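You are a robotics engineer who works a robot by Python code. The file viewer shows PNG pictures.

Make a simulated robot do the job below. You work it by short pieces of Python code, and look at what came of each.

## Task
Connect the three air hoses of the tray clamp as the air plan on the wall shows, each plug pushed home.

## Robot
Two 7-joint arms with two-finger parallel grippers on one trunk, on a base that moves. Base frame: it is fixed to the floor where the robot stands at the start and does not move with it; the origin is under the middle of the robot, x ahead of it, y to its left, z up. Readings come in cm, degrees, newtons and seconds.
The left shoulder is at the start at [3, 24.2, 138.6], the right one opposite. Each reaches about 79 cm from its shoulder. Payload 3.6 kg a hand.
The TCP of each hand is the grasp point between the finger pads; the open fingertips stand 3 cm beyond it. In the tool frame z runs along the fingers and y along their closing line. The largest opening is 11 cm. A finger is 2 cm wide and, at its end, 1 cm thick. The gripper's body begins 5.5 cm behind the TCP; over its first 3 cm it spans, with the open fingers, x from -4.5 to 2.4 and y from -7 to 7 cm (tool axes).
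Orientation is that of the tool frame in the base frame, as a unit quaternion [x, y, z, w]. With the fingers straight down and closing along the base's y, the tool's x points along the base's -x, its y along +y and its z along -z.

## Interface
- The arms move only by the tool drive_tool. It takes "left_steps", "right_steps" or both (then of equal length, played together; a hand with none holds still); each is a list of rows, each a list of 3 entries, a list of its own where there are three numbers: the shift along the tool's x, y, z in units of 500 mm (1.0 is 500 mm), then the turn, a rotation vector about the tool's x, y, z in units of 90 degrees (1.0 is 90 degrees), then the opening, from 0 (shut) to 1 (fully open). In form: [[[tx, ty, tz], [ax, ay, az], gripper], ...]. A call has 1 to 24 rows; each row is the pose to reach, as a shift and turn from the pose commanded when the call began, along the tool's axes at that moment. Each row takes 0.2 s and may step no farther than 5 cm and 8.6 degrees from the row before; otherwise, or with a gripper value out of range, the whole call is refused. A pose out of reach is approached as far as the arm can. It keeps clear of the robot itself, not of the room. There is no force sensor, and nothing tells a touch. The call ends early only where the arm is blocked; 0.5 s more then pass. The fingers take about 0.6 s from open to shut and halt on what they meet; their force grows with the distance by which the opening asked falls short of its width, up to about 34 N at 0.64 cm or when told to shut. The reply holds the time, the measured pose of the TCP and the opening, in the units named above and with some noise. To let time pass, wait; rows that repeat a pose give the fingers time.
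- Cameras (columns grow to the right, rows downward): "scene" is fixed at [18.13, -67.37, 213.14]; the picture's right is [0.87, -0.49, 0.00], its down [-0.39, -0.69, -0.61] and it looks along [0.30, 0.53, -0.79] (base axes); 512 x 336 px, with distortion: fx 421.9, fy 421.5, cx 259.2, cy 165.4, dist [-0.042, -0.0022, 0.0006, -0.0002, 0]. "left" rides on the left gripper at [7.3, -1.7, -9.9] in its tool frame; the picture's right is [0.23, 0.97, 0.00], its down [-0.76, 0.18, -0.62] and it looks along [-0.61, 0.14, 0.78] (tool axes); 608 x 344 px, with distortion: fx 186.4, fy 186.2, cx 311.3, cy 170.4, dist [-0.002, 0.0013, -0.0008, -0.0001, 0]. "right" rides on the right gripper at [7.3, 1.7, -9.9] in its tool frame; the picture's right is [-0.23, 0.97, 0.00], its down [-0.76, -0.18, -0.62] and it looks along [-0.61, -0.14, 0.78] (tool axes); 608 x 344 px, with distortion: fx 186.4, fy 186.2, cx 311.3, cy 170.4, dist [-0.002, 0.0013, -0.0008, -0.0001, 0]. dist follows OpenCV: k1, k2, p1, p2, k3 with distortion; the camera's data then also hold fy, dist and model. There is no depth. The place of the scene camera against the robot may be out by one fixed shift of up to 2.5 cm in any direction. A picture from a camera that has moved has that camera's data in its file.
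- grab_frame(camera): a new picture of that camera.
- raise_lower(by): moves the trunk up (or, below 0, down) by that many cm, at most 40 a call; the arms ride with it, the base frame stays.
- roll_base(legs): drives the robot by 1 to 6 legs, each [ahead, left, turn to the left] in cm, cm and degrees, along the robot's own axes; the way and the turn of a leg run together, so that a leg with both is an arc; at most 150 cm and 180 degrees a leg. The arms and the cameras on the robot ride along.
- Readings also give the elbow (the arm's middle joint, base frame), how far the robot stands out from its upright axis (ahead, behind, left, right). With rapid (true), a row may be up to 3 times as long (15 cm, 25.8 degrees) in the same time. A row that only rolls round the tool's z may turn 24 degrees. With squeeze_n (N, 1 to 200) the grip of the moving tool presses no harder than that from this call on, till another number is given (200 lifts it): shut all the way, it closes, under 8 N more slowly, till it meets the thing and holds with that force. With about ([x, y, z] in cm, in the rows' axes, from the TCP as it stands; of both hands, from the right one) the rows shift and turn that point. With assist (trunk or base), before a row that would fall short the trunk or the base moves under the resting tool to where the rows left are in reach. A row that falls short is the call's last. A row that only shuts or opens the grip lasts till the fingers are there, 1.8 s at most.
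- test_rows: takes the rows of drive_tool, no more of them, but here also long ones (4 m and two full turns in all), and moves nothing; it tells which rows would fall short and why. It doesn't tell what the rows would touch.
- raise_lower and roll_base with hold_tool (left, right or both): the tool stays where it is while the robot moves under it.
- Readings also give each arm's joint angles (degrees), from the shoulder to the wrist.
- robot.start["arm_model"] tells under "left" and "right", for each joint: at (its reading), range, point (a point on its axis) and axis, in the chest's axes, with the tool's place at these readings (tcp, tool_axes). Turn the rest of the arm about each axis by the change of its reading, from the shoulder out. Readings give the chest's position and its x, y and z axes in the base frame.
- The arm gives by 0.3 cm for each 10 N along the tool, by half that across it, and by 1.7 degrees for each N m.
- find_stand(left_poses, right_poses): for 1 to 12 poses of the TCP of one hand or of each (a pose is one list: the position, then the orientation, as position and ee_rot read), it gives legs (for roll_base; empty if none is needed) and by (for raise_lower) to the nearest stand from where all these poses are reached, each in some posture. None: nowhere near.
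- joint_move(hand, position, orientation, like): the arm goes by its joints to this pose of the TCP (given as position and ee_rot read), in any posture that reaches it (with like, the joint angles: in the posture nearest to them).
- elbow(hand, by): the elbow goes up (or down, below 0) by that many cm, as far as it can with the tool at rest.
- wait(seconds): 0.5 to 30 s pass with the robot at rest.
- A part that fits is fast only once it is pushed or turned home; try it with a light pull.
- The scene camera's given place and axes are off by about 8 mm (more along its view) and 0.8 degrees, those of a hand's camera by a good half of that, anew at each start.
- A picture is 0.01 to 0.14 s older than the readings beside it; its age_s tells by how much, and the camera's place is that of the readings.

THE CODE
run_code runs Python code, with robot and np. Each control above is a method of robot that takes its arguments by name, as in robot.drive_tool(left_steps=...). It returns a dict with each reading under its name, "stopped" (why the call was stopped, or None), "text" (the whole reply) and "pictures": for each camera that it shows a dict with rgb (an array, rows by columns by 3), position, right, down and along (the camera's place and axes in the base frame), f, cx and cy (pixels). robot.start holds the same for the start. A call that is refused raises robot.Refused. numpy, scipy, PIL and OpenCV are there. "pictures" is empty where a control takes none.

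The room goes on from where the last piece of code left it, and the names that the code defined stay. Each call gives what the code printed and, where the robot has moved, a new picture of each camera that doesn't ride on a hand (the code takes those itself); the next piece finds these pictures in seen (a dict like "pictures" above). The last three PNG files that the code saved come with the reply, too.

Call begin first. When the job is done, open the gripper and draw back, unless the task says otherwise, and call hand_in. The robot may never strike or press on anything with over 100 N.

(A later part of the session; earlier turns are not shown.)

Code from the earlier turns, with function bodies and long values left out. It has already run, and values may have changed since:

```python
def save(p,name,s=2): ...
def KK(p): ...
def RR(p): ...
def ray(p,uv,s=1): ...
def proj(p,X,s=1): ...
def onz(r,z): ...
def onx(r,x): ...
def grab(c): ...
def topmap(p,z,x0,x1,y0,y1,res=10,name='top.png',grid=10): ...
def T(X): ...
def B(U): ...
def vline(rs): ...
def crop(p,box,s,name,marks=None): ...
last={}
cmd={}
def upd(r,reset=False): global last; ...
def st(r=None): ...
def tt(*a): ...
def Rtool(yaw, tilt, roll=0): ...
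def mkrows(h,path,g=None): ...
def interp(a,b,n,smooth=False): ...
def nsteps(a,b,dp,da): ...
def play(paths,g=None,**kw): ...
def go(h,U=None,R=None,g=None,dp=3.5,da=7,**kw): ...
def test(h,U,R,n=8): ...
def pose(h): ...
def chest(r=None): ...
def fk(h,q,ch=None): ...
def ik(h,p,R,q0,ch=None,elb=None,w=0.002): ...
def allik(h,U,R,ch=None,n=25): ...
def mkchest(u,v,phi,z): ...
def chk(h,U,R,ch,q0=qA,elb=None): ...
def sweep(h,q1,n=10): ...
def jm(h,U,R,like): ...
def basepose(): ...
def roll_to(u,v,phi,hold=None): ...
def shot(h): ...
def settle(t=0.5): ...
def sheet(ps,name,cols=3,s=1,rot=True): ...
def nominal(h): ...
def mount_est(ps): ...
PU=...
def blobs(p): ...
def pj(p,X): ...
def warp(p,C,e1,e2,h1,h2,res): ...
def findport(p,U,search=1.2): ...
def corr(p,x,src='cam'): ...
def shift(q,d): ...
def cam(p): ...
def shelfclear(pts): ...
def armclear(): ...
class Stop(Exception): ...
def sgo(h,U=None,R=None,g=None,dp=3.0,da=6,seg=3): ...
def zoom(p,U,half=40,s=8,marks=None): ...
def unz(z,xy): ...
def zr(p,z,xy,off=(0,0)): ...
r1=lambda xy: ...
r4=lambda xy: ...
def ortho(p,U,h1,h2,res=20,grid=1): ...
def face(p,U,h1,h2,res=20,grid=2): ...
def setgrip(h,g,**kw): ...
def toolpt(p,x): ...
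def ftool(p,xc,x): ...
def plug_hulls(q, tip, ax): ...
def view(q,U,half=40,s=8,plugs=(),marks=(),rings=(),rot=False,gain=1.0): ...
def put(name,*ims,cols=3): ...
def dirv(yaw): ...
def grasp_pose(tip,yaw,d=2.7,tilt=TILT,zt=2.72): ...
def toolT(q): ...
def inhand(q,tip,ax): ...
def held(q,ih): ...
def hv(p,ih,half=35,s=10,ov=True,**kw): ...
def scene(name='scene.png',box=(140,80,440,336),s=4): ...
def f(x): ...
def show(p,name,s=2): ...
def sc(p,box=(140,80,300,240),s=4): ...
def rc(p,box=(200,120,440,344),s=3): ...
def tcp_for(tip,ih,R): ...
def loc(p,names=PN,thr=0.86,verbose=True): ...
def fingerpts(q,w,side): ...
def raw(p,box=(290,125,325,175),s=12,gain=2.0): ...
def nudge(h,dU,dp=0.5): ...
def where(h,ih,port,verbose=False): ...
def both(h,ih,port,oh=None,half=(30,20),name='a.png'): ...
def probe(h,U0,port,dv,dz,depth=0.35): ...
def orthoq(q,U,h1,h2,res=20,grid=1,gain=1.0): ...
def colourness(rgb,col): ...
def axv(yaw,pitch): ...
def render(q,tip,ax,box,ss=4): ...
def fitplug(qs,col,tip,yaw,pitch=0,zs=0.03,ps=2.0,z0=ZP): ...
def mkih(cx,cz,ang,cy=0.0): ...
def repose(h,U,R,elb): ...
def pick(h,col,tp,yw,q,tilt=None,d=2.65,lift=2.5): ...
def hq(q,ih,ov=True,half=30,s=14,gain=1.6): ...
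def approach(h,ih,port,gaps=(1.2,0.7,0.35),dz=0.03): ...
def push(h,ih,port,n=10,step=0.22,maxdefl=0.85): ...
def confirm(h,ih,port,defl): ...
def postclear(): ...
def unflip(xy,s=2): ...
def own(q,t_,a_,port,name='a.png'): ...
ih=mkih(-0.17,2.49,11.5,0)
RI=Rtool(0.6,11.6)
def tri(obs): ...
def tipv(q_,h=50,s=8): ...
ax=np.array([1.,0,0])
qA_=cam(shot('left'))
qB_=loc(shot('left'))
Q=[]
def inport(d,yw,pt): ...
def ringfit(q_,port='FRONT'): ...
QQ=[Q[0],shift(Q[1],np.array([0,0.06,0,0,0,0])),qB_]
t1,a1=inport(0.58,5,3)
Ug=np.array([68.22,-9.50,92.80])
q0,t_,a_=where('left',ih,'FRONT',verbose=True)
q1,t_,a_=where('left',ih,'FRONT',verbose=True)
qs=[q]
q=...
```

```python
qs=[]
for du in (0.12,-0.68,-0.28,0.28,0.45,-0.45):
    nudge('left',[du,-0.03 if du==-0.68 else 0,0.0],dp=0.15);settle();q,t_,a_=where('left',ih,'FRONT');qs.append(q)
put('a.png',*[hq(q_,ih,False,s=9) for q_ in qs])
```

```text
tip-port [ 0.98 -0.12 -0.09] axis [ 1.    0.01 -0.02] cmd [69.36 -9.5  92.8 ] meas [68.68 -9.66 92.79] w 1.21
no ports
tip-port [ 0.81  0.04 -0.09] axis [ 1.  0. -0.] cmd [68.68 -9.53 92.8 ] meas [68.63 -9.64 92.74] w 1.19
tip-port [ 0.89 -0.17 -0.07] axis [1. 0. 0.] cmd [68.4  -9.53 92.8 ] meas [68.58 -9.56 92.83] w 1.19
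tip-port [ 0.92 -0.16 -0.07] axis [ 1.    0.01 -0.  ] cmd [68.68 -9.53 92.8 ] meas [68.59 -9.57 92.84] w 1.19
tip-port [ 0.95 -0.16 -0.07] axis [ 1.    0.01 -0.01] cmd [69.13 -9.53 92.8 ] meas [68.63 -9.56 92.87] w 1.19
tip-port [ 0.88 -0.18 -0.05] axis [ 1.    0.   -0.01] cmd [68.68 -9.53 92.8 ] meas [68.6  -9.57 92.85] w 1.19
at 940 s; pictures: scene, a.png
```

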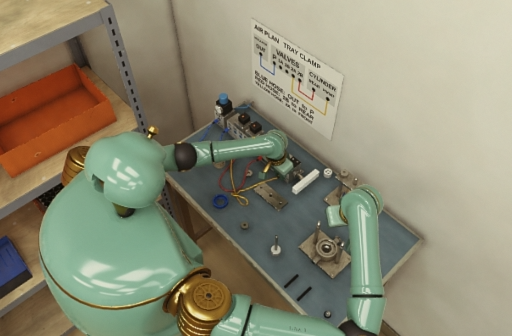

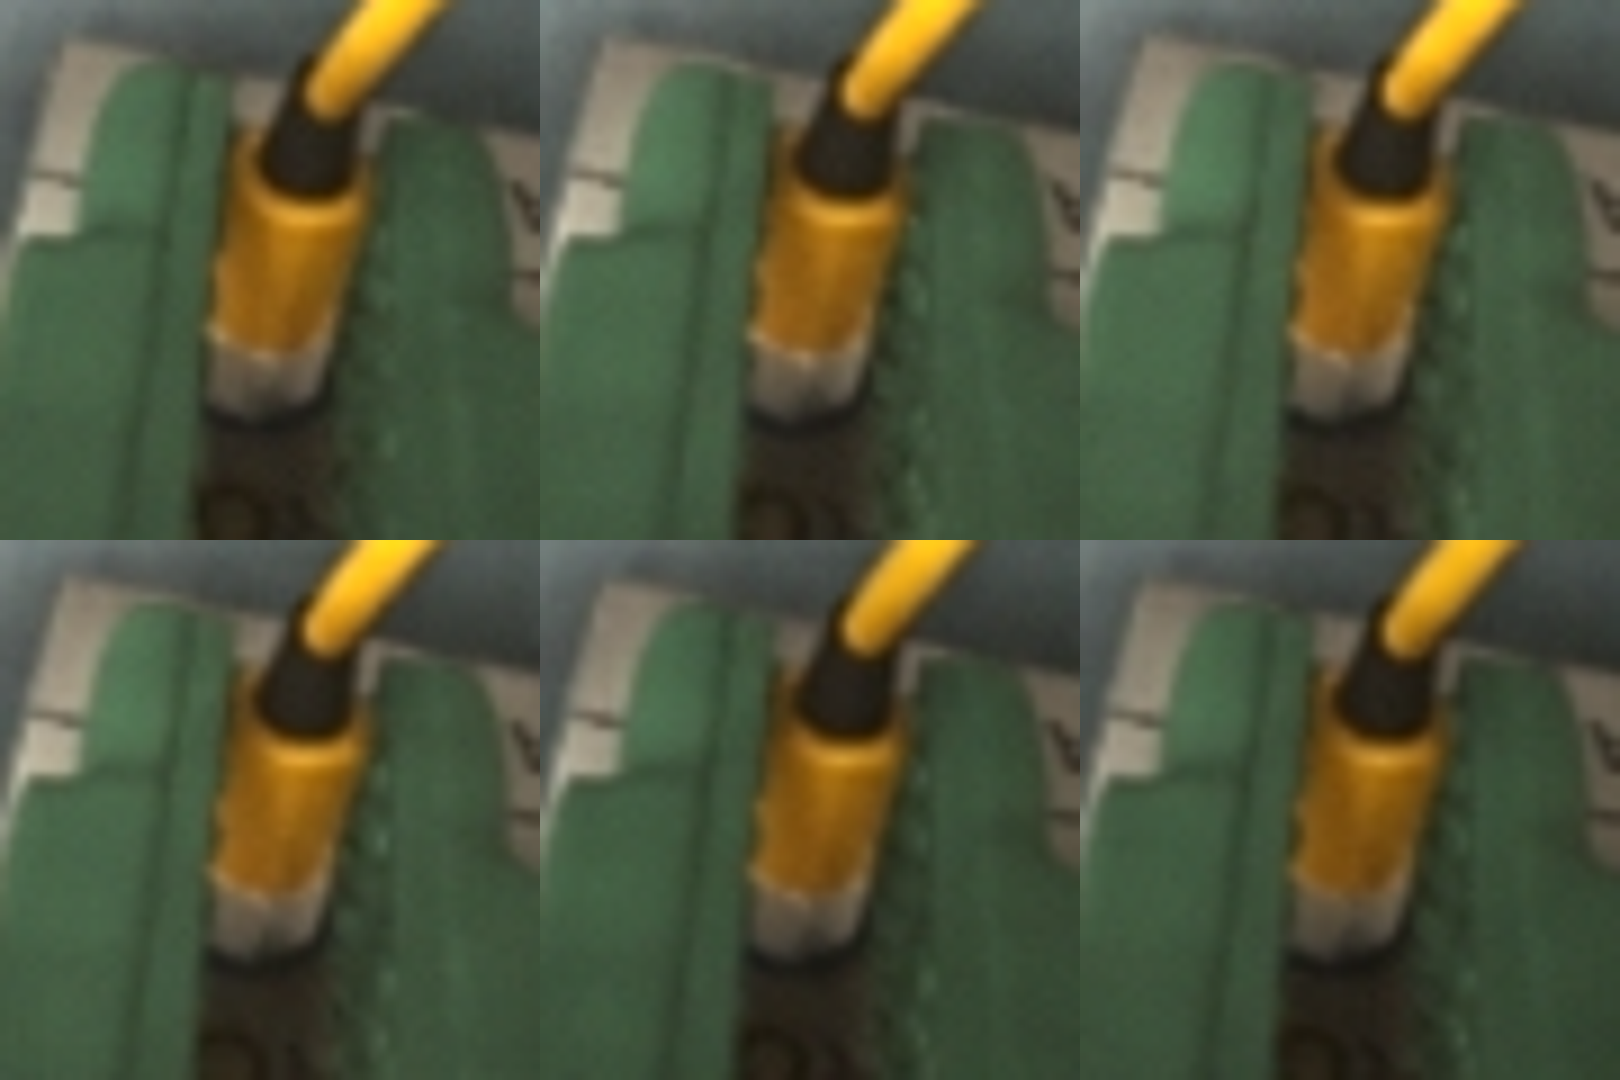

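```python
setgrip('left',0.3);settle(0.8);k1=cam(shot('left'))
nudge('left',[-0.6,0,2.0],dp=0.6);settle();k2=cam(shot('left'))
nudge('left',[-0.6,0,4.0],dp=1.0)
sgo('left',[66.5,-5,103.5],Rtool(0,0),g=0.9,dp=2.0);settle();qA2=cam(shot('left'))
ims=[view(q_,PU[k]-[1.2,0,0],20,12,[(PU[k]+[0.9,0,0],ax)],gain=1.4) for q_,k in ((qA2,'FRONT'),(qA2,'REAR'),(qA2,'2A'))]
ims+=[view(q_,PU['FRONT']-[1.2,0,0],20,12,gain=1.4) for q_ in (qA2,qA_,k2)]
put('a.png',*ims);show(qA2,'b.png');st()
```

```text
t 946.7 stopped None base [13.3, -15.67, 13.5] chest [15.37, -14.88, 128.68]
left T [ 66.59  -5.   103.5 ] z [-0.  0. -1.] x [-1.  0.  0.] w 9.86 elb [ 41.73   8.55 115.72] [65.5, 7.7, -41.5, 61.5, 94.4, -138.6, 85.3]
right T [ 57.03 -43.99 115.9 ] z [ 0.19  0.28 -0.94] x [-0.54 -0.77 -0.34] w 2.01 elb [ 32.49 -66.84 124.07] [75.9, 56.7, -56.5, 106.7, 123.9, -110.0, 27.4]
at 947 s; pictures: scene, a.png, b.png
```

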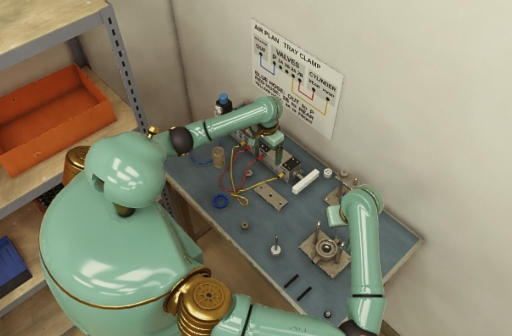

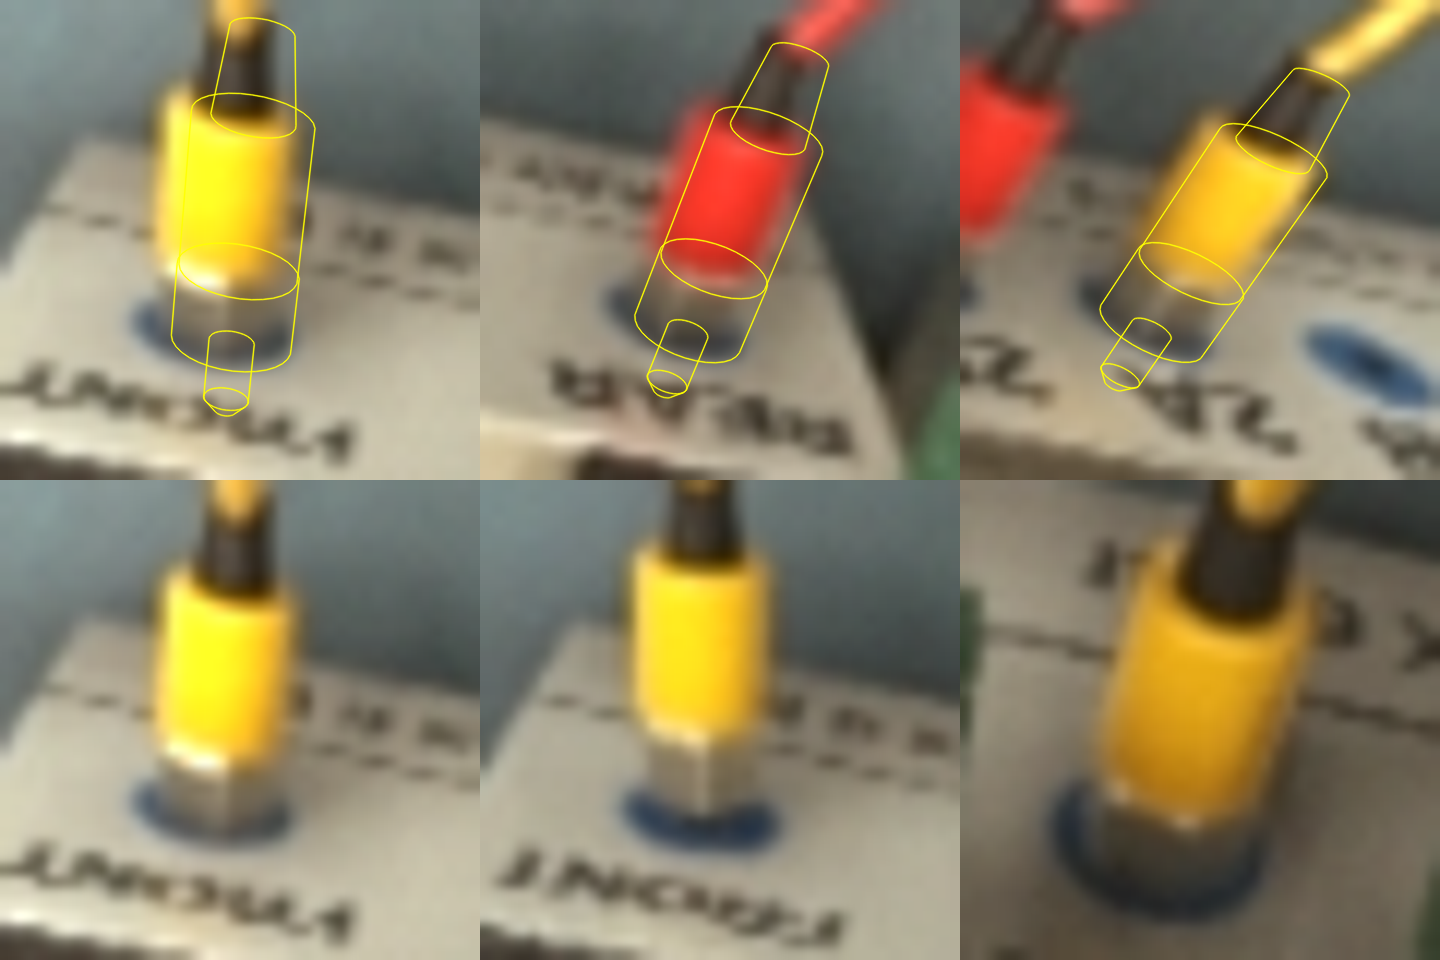

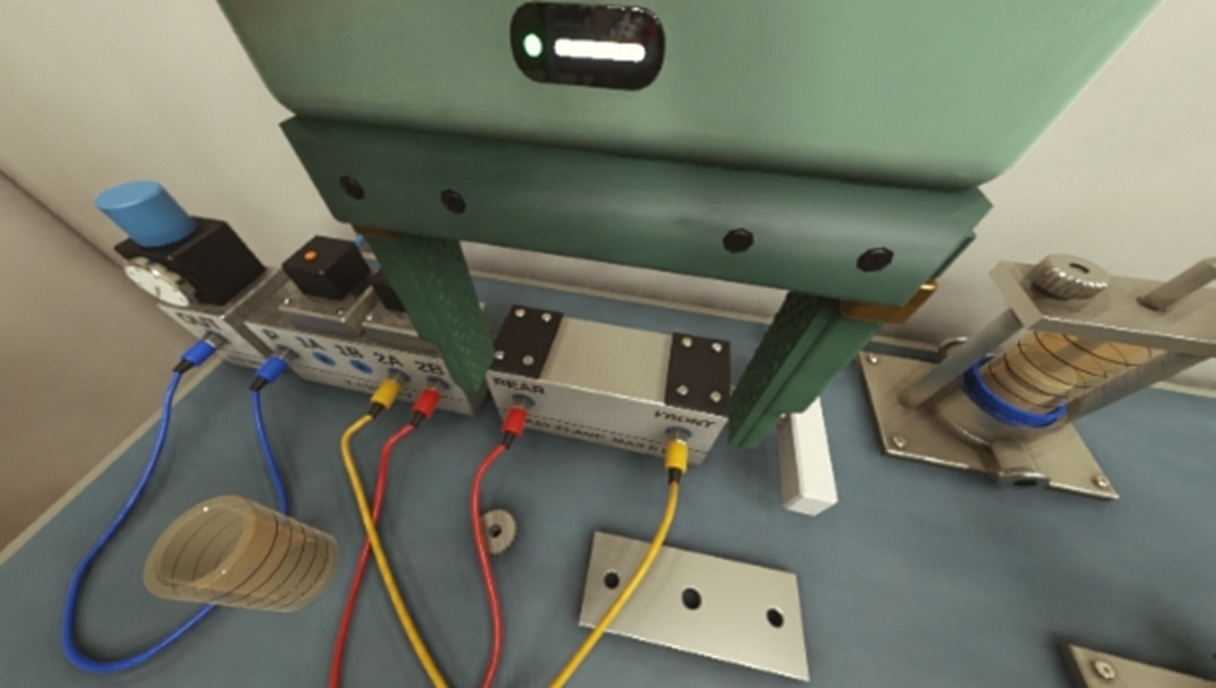

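```python
sgo('left',[56,0,108],Rtool(0,3),g=1.0,dp=2.0);settle();pF=shot('left')
sgo('left',[53,2,118],Rtool(0,15),dp=2.0)
sgo('right',[55,-47,121],Rtool(55,20),g=1.0,dp=2.0)
upd(robot.wait(seconds=5));st();print(armclear())
show(pF,'a.png');pG=shot('left');show(pG,'b.png')
s0=robot.start['pictures']['scene'];s1=grab('scene')
put('c.png',sc(s0,(170,85,400,336),s=3),sc(s1,(170,85,400,336),s=3))
```

```text
t 958.1 stopped None base [13.3, -15.67, 13.5] chest [15.47, -14.93, 128.73]
left T [ 53.12   1.95 118.15] z [ 0.26  0.   -0.97] x [-0.97 -0.   -0.26] w 10.99 elb [ 37.42  26.04 124.92] [81.4, 44.1, -58.7, 118.4, 131.1, -139.7, 120.4]
right T [ 55.04 -46.78 120.92] z [ 0.19  0.28 -0.94] x [-0.54 -0.77 -0.34] w 11.01 elb [ 30.49 -68.69 126.81] [82.8, 61.9, -56.2, 107.6, 134.4, -116.1, 29.3]
8.524607536881039
at 958 s; pictures: scene, a.png, b.png, c.png
```

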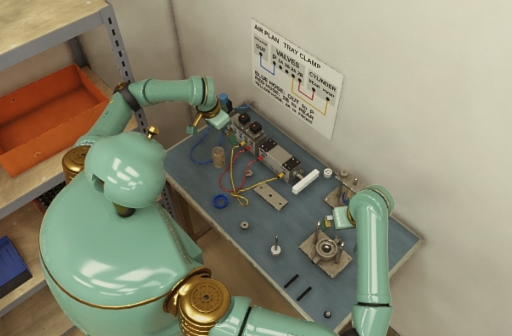

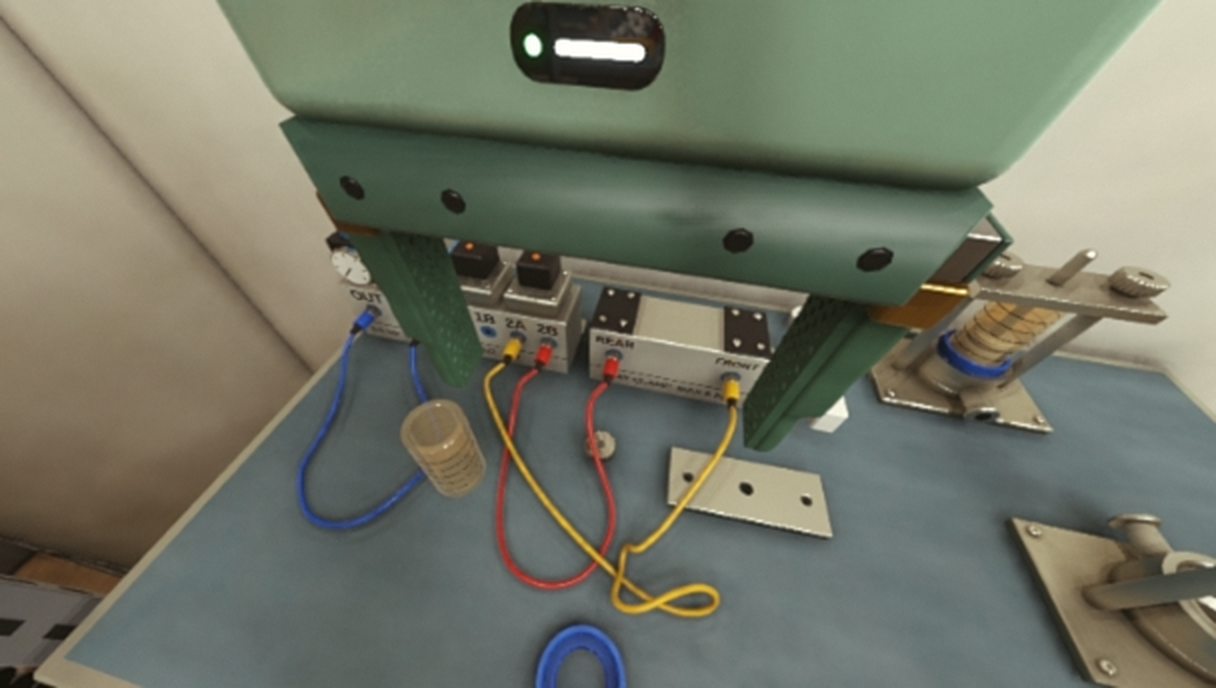

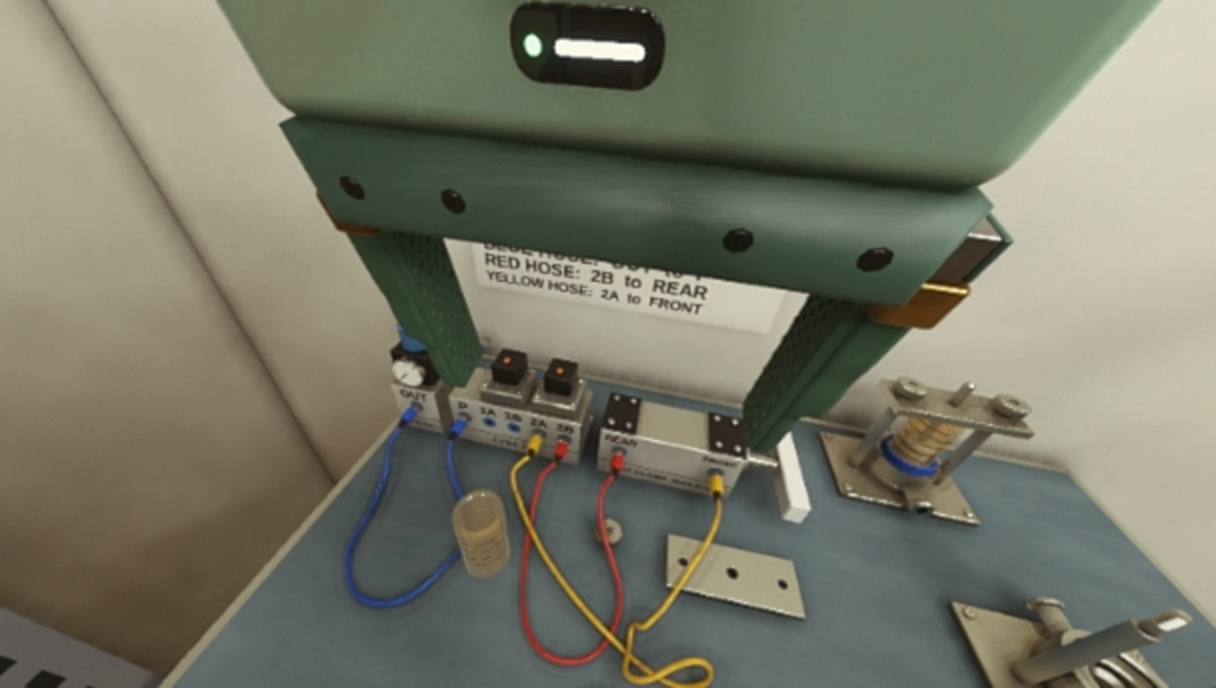

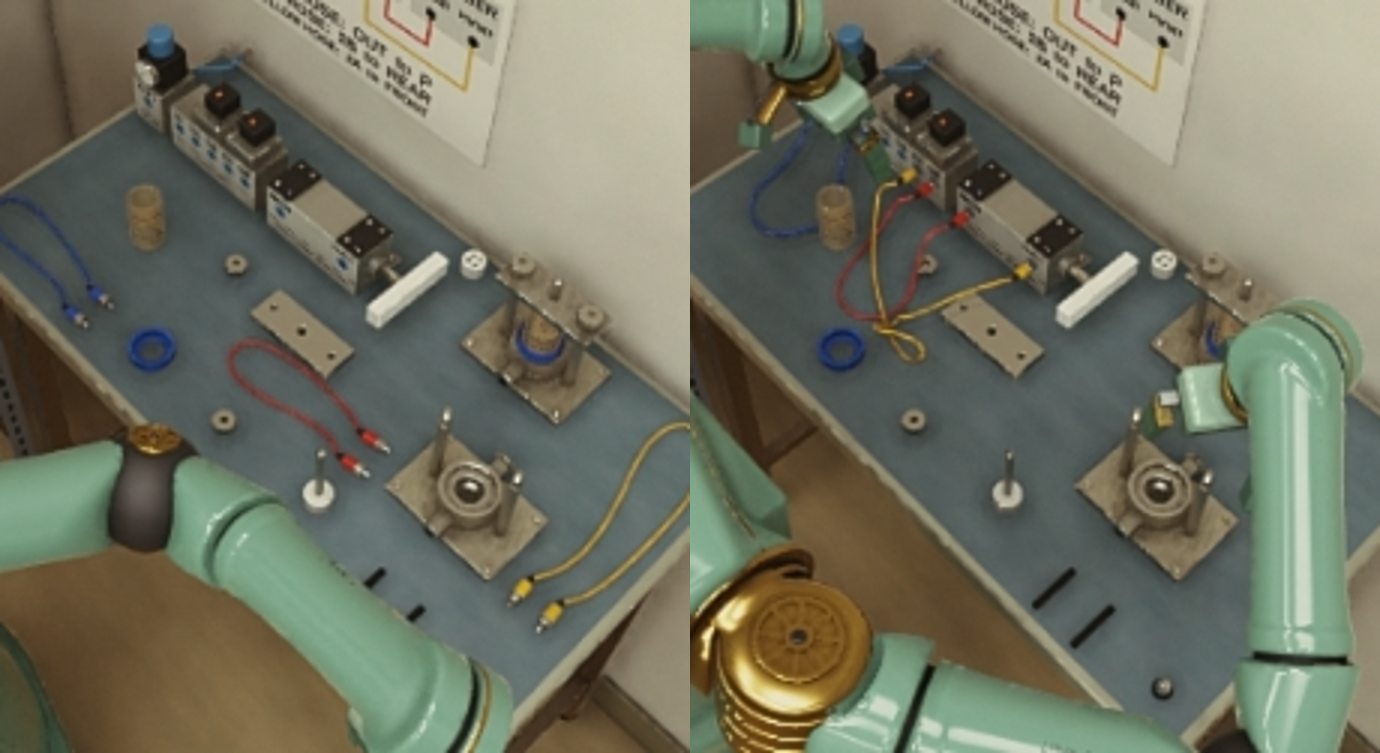

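```python
qF=cam(pF);qG=cam(pG)
ims=[view(q_,PU[k]-[1.2,0,0],16,15,[(PU[k]+[0.9,0,0],ax)],gain=1.4) for q_,k in ((qG,'FRONT'),(qG,'REAR'),(qG,'2B'),(qG,'2A'),(qG,'P'),(qG,'OUT'))]
put('a.png',*ims)
```

```text
at 958 s; pictures: a.png
```

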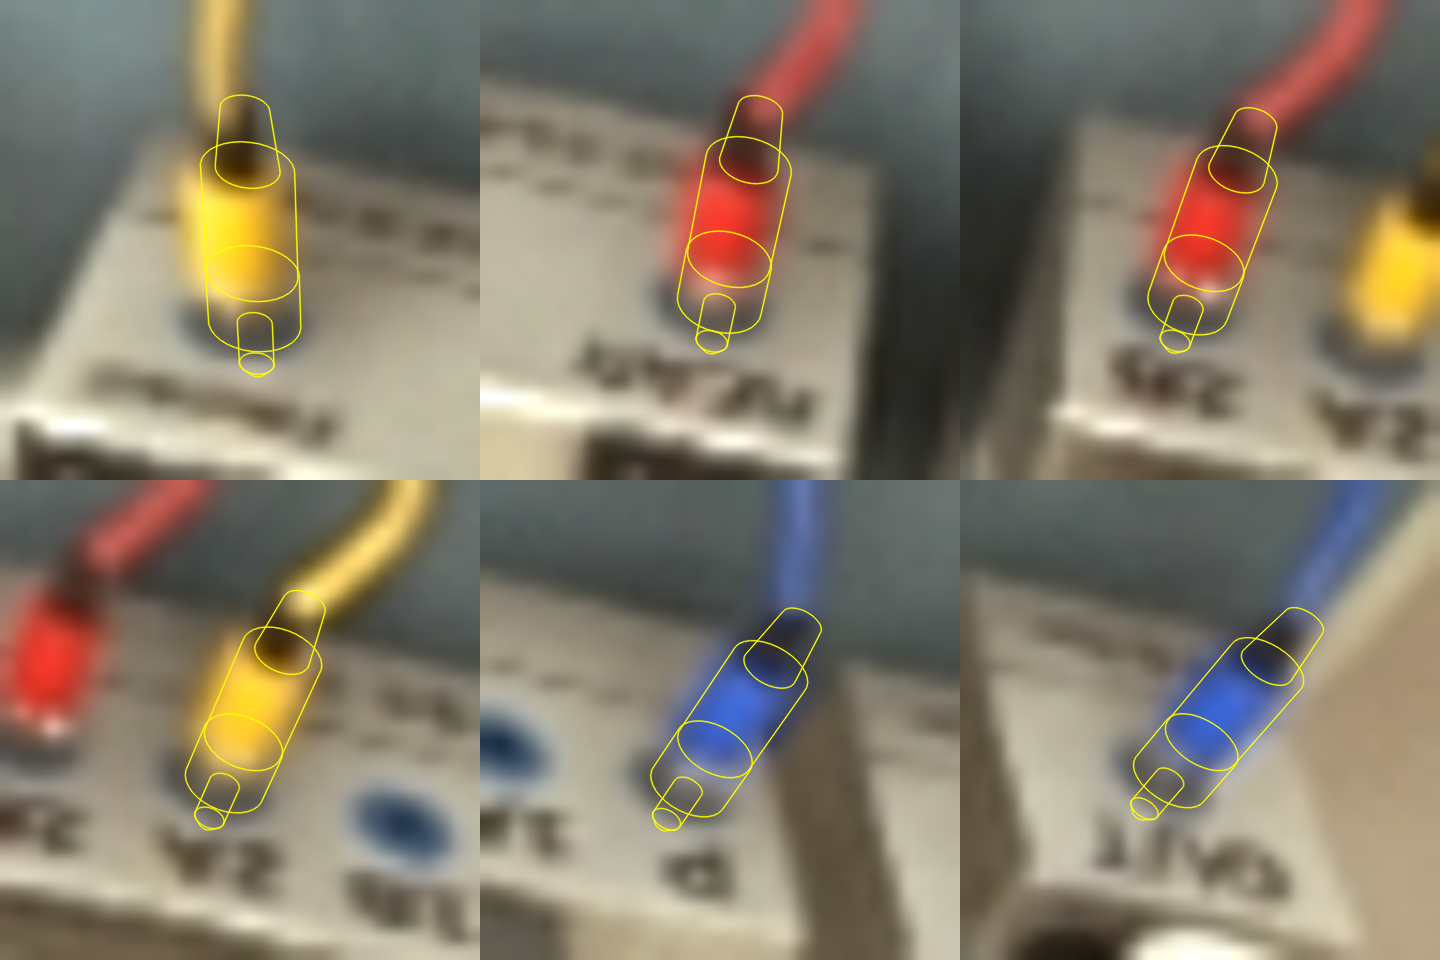

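Request:
hand_in()

```text
Handed in.
```

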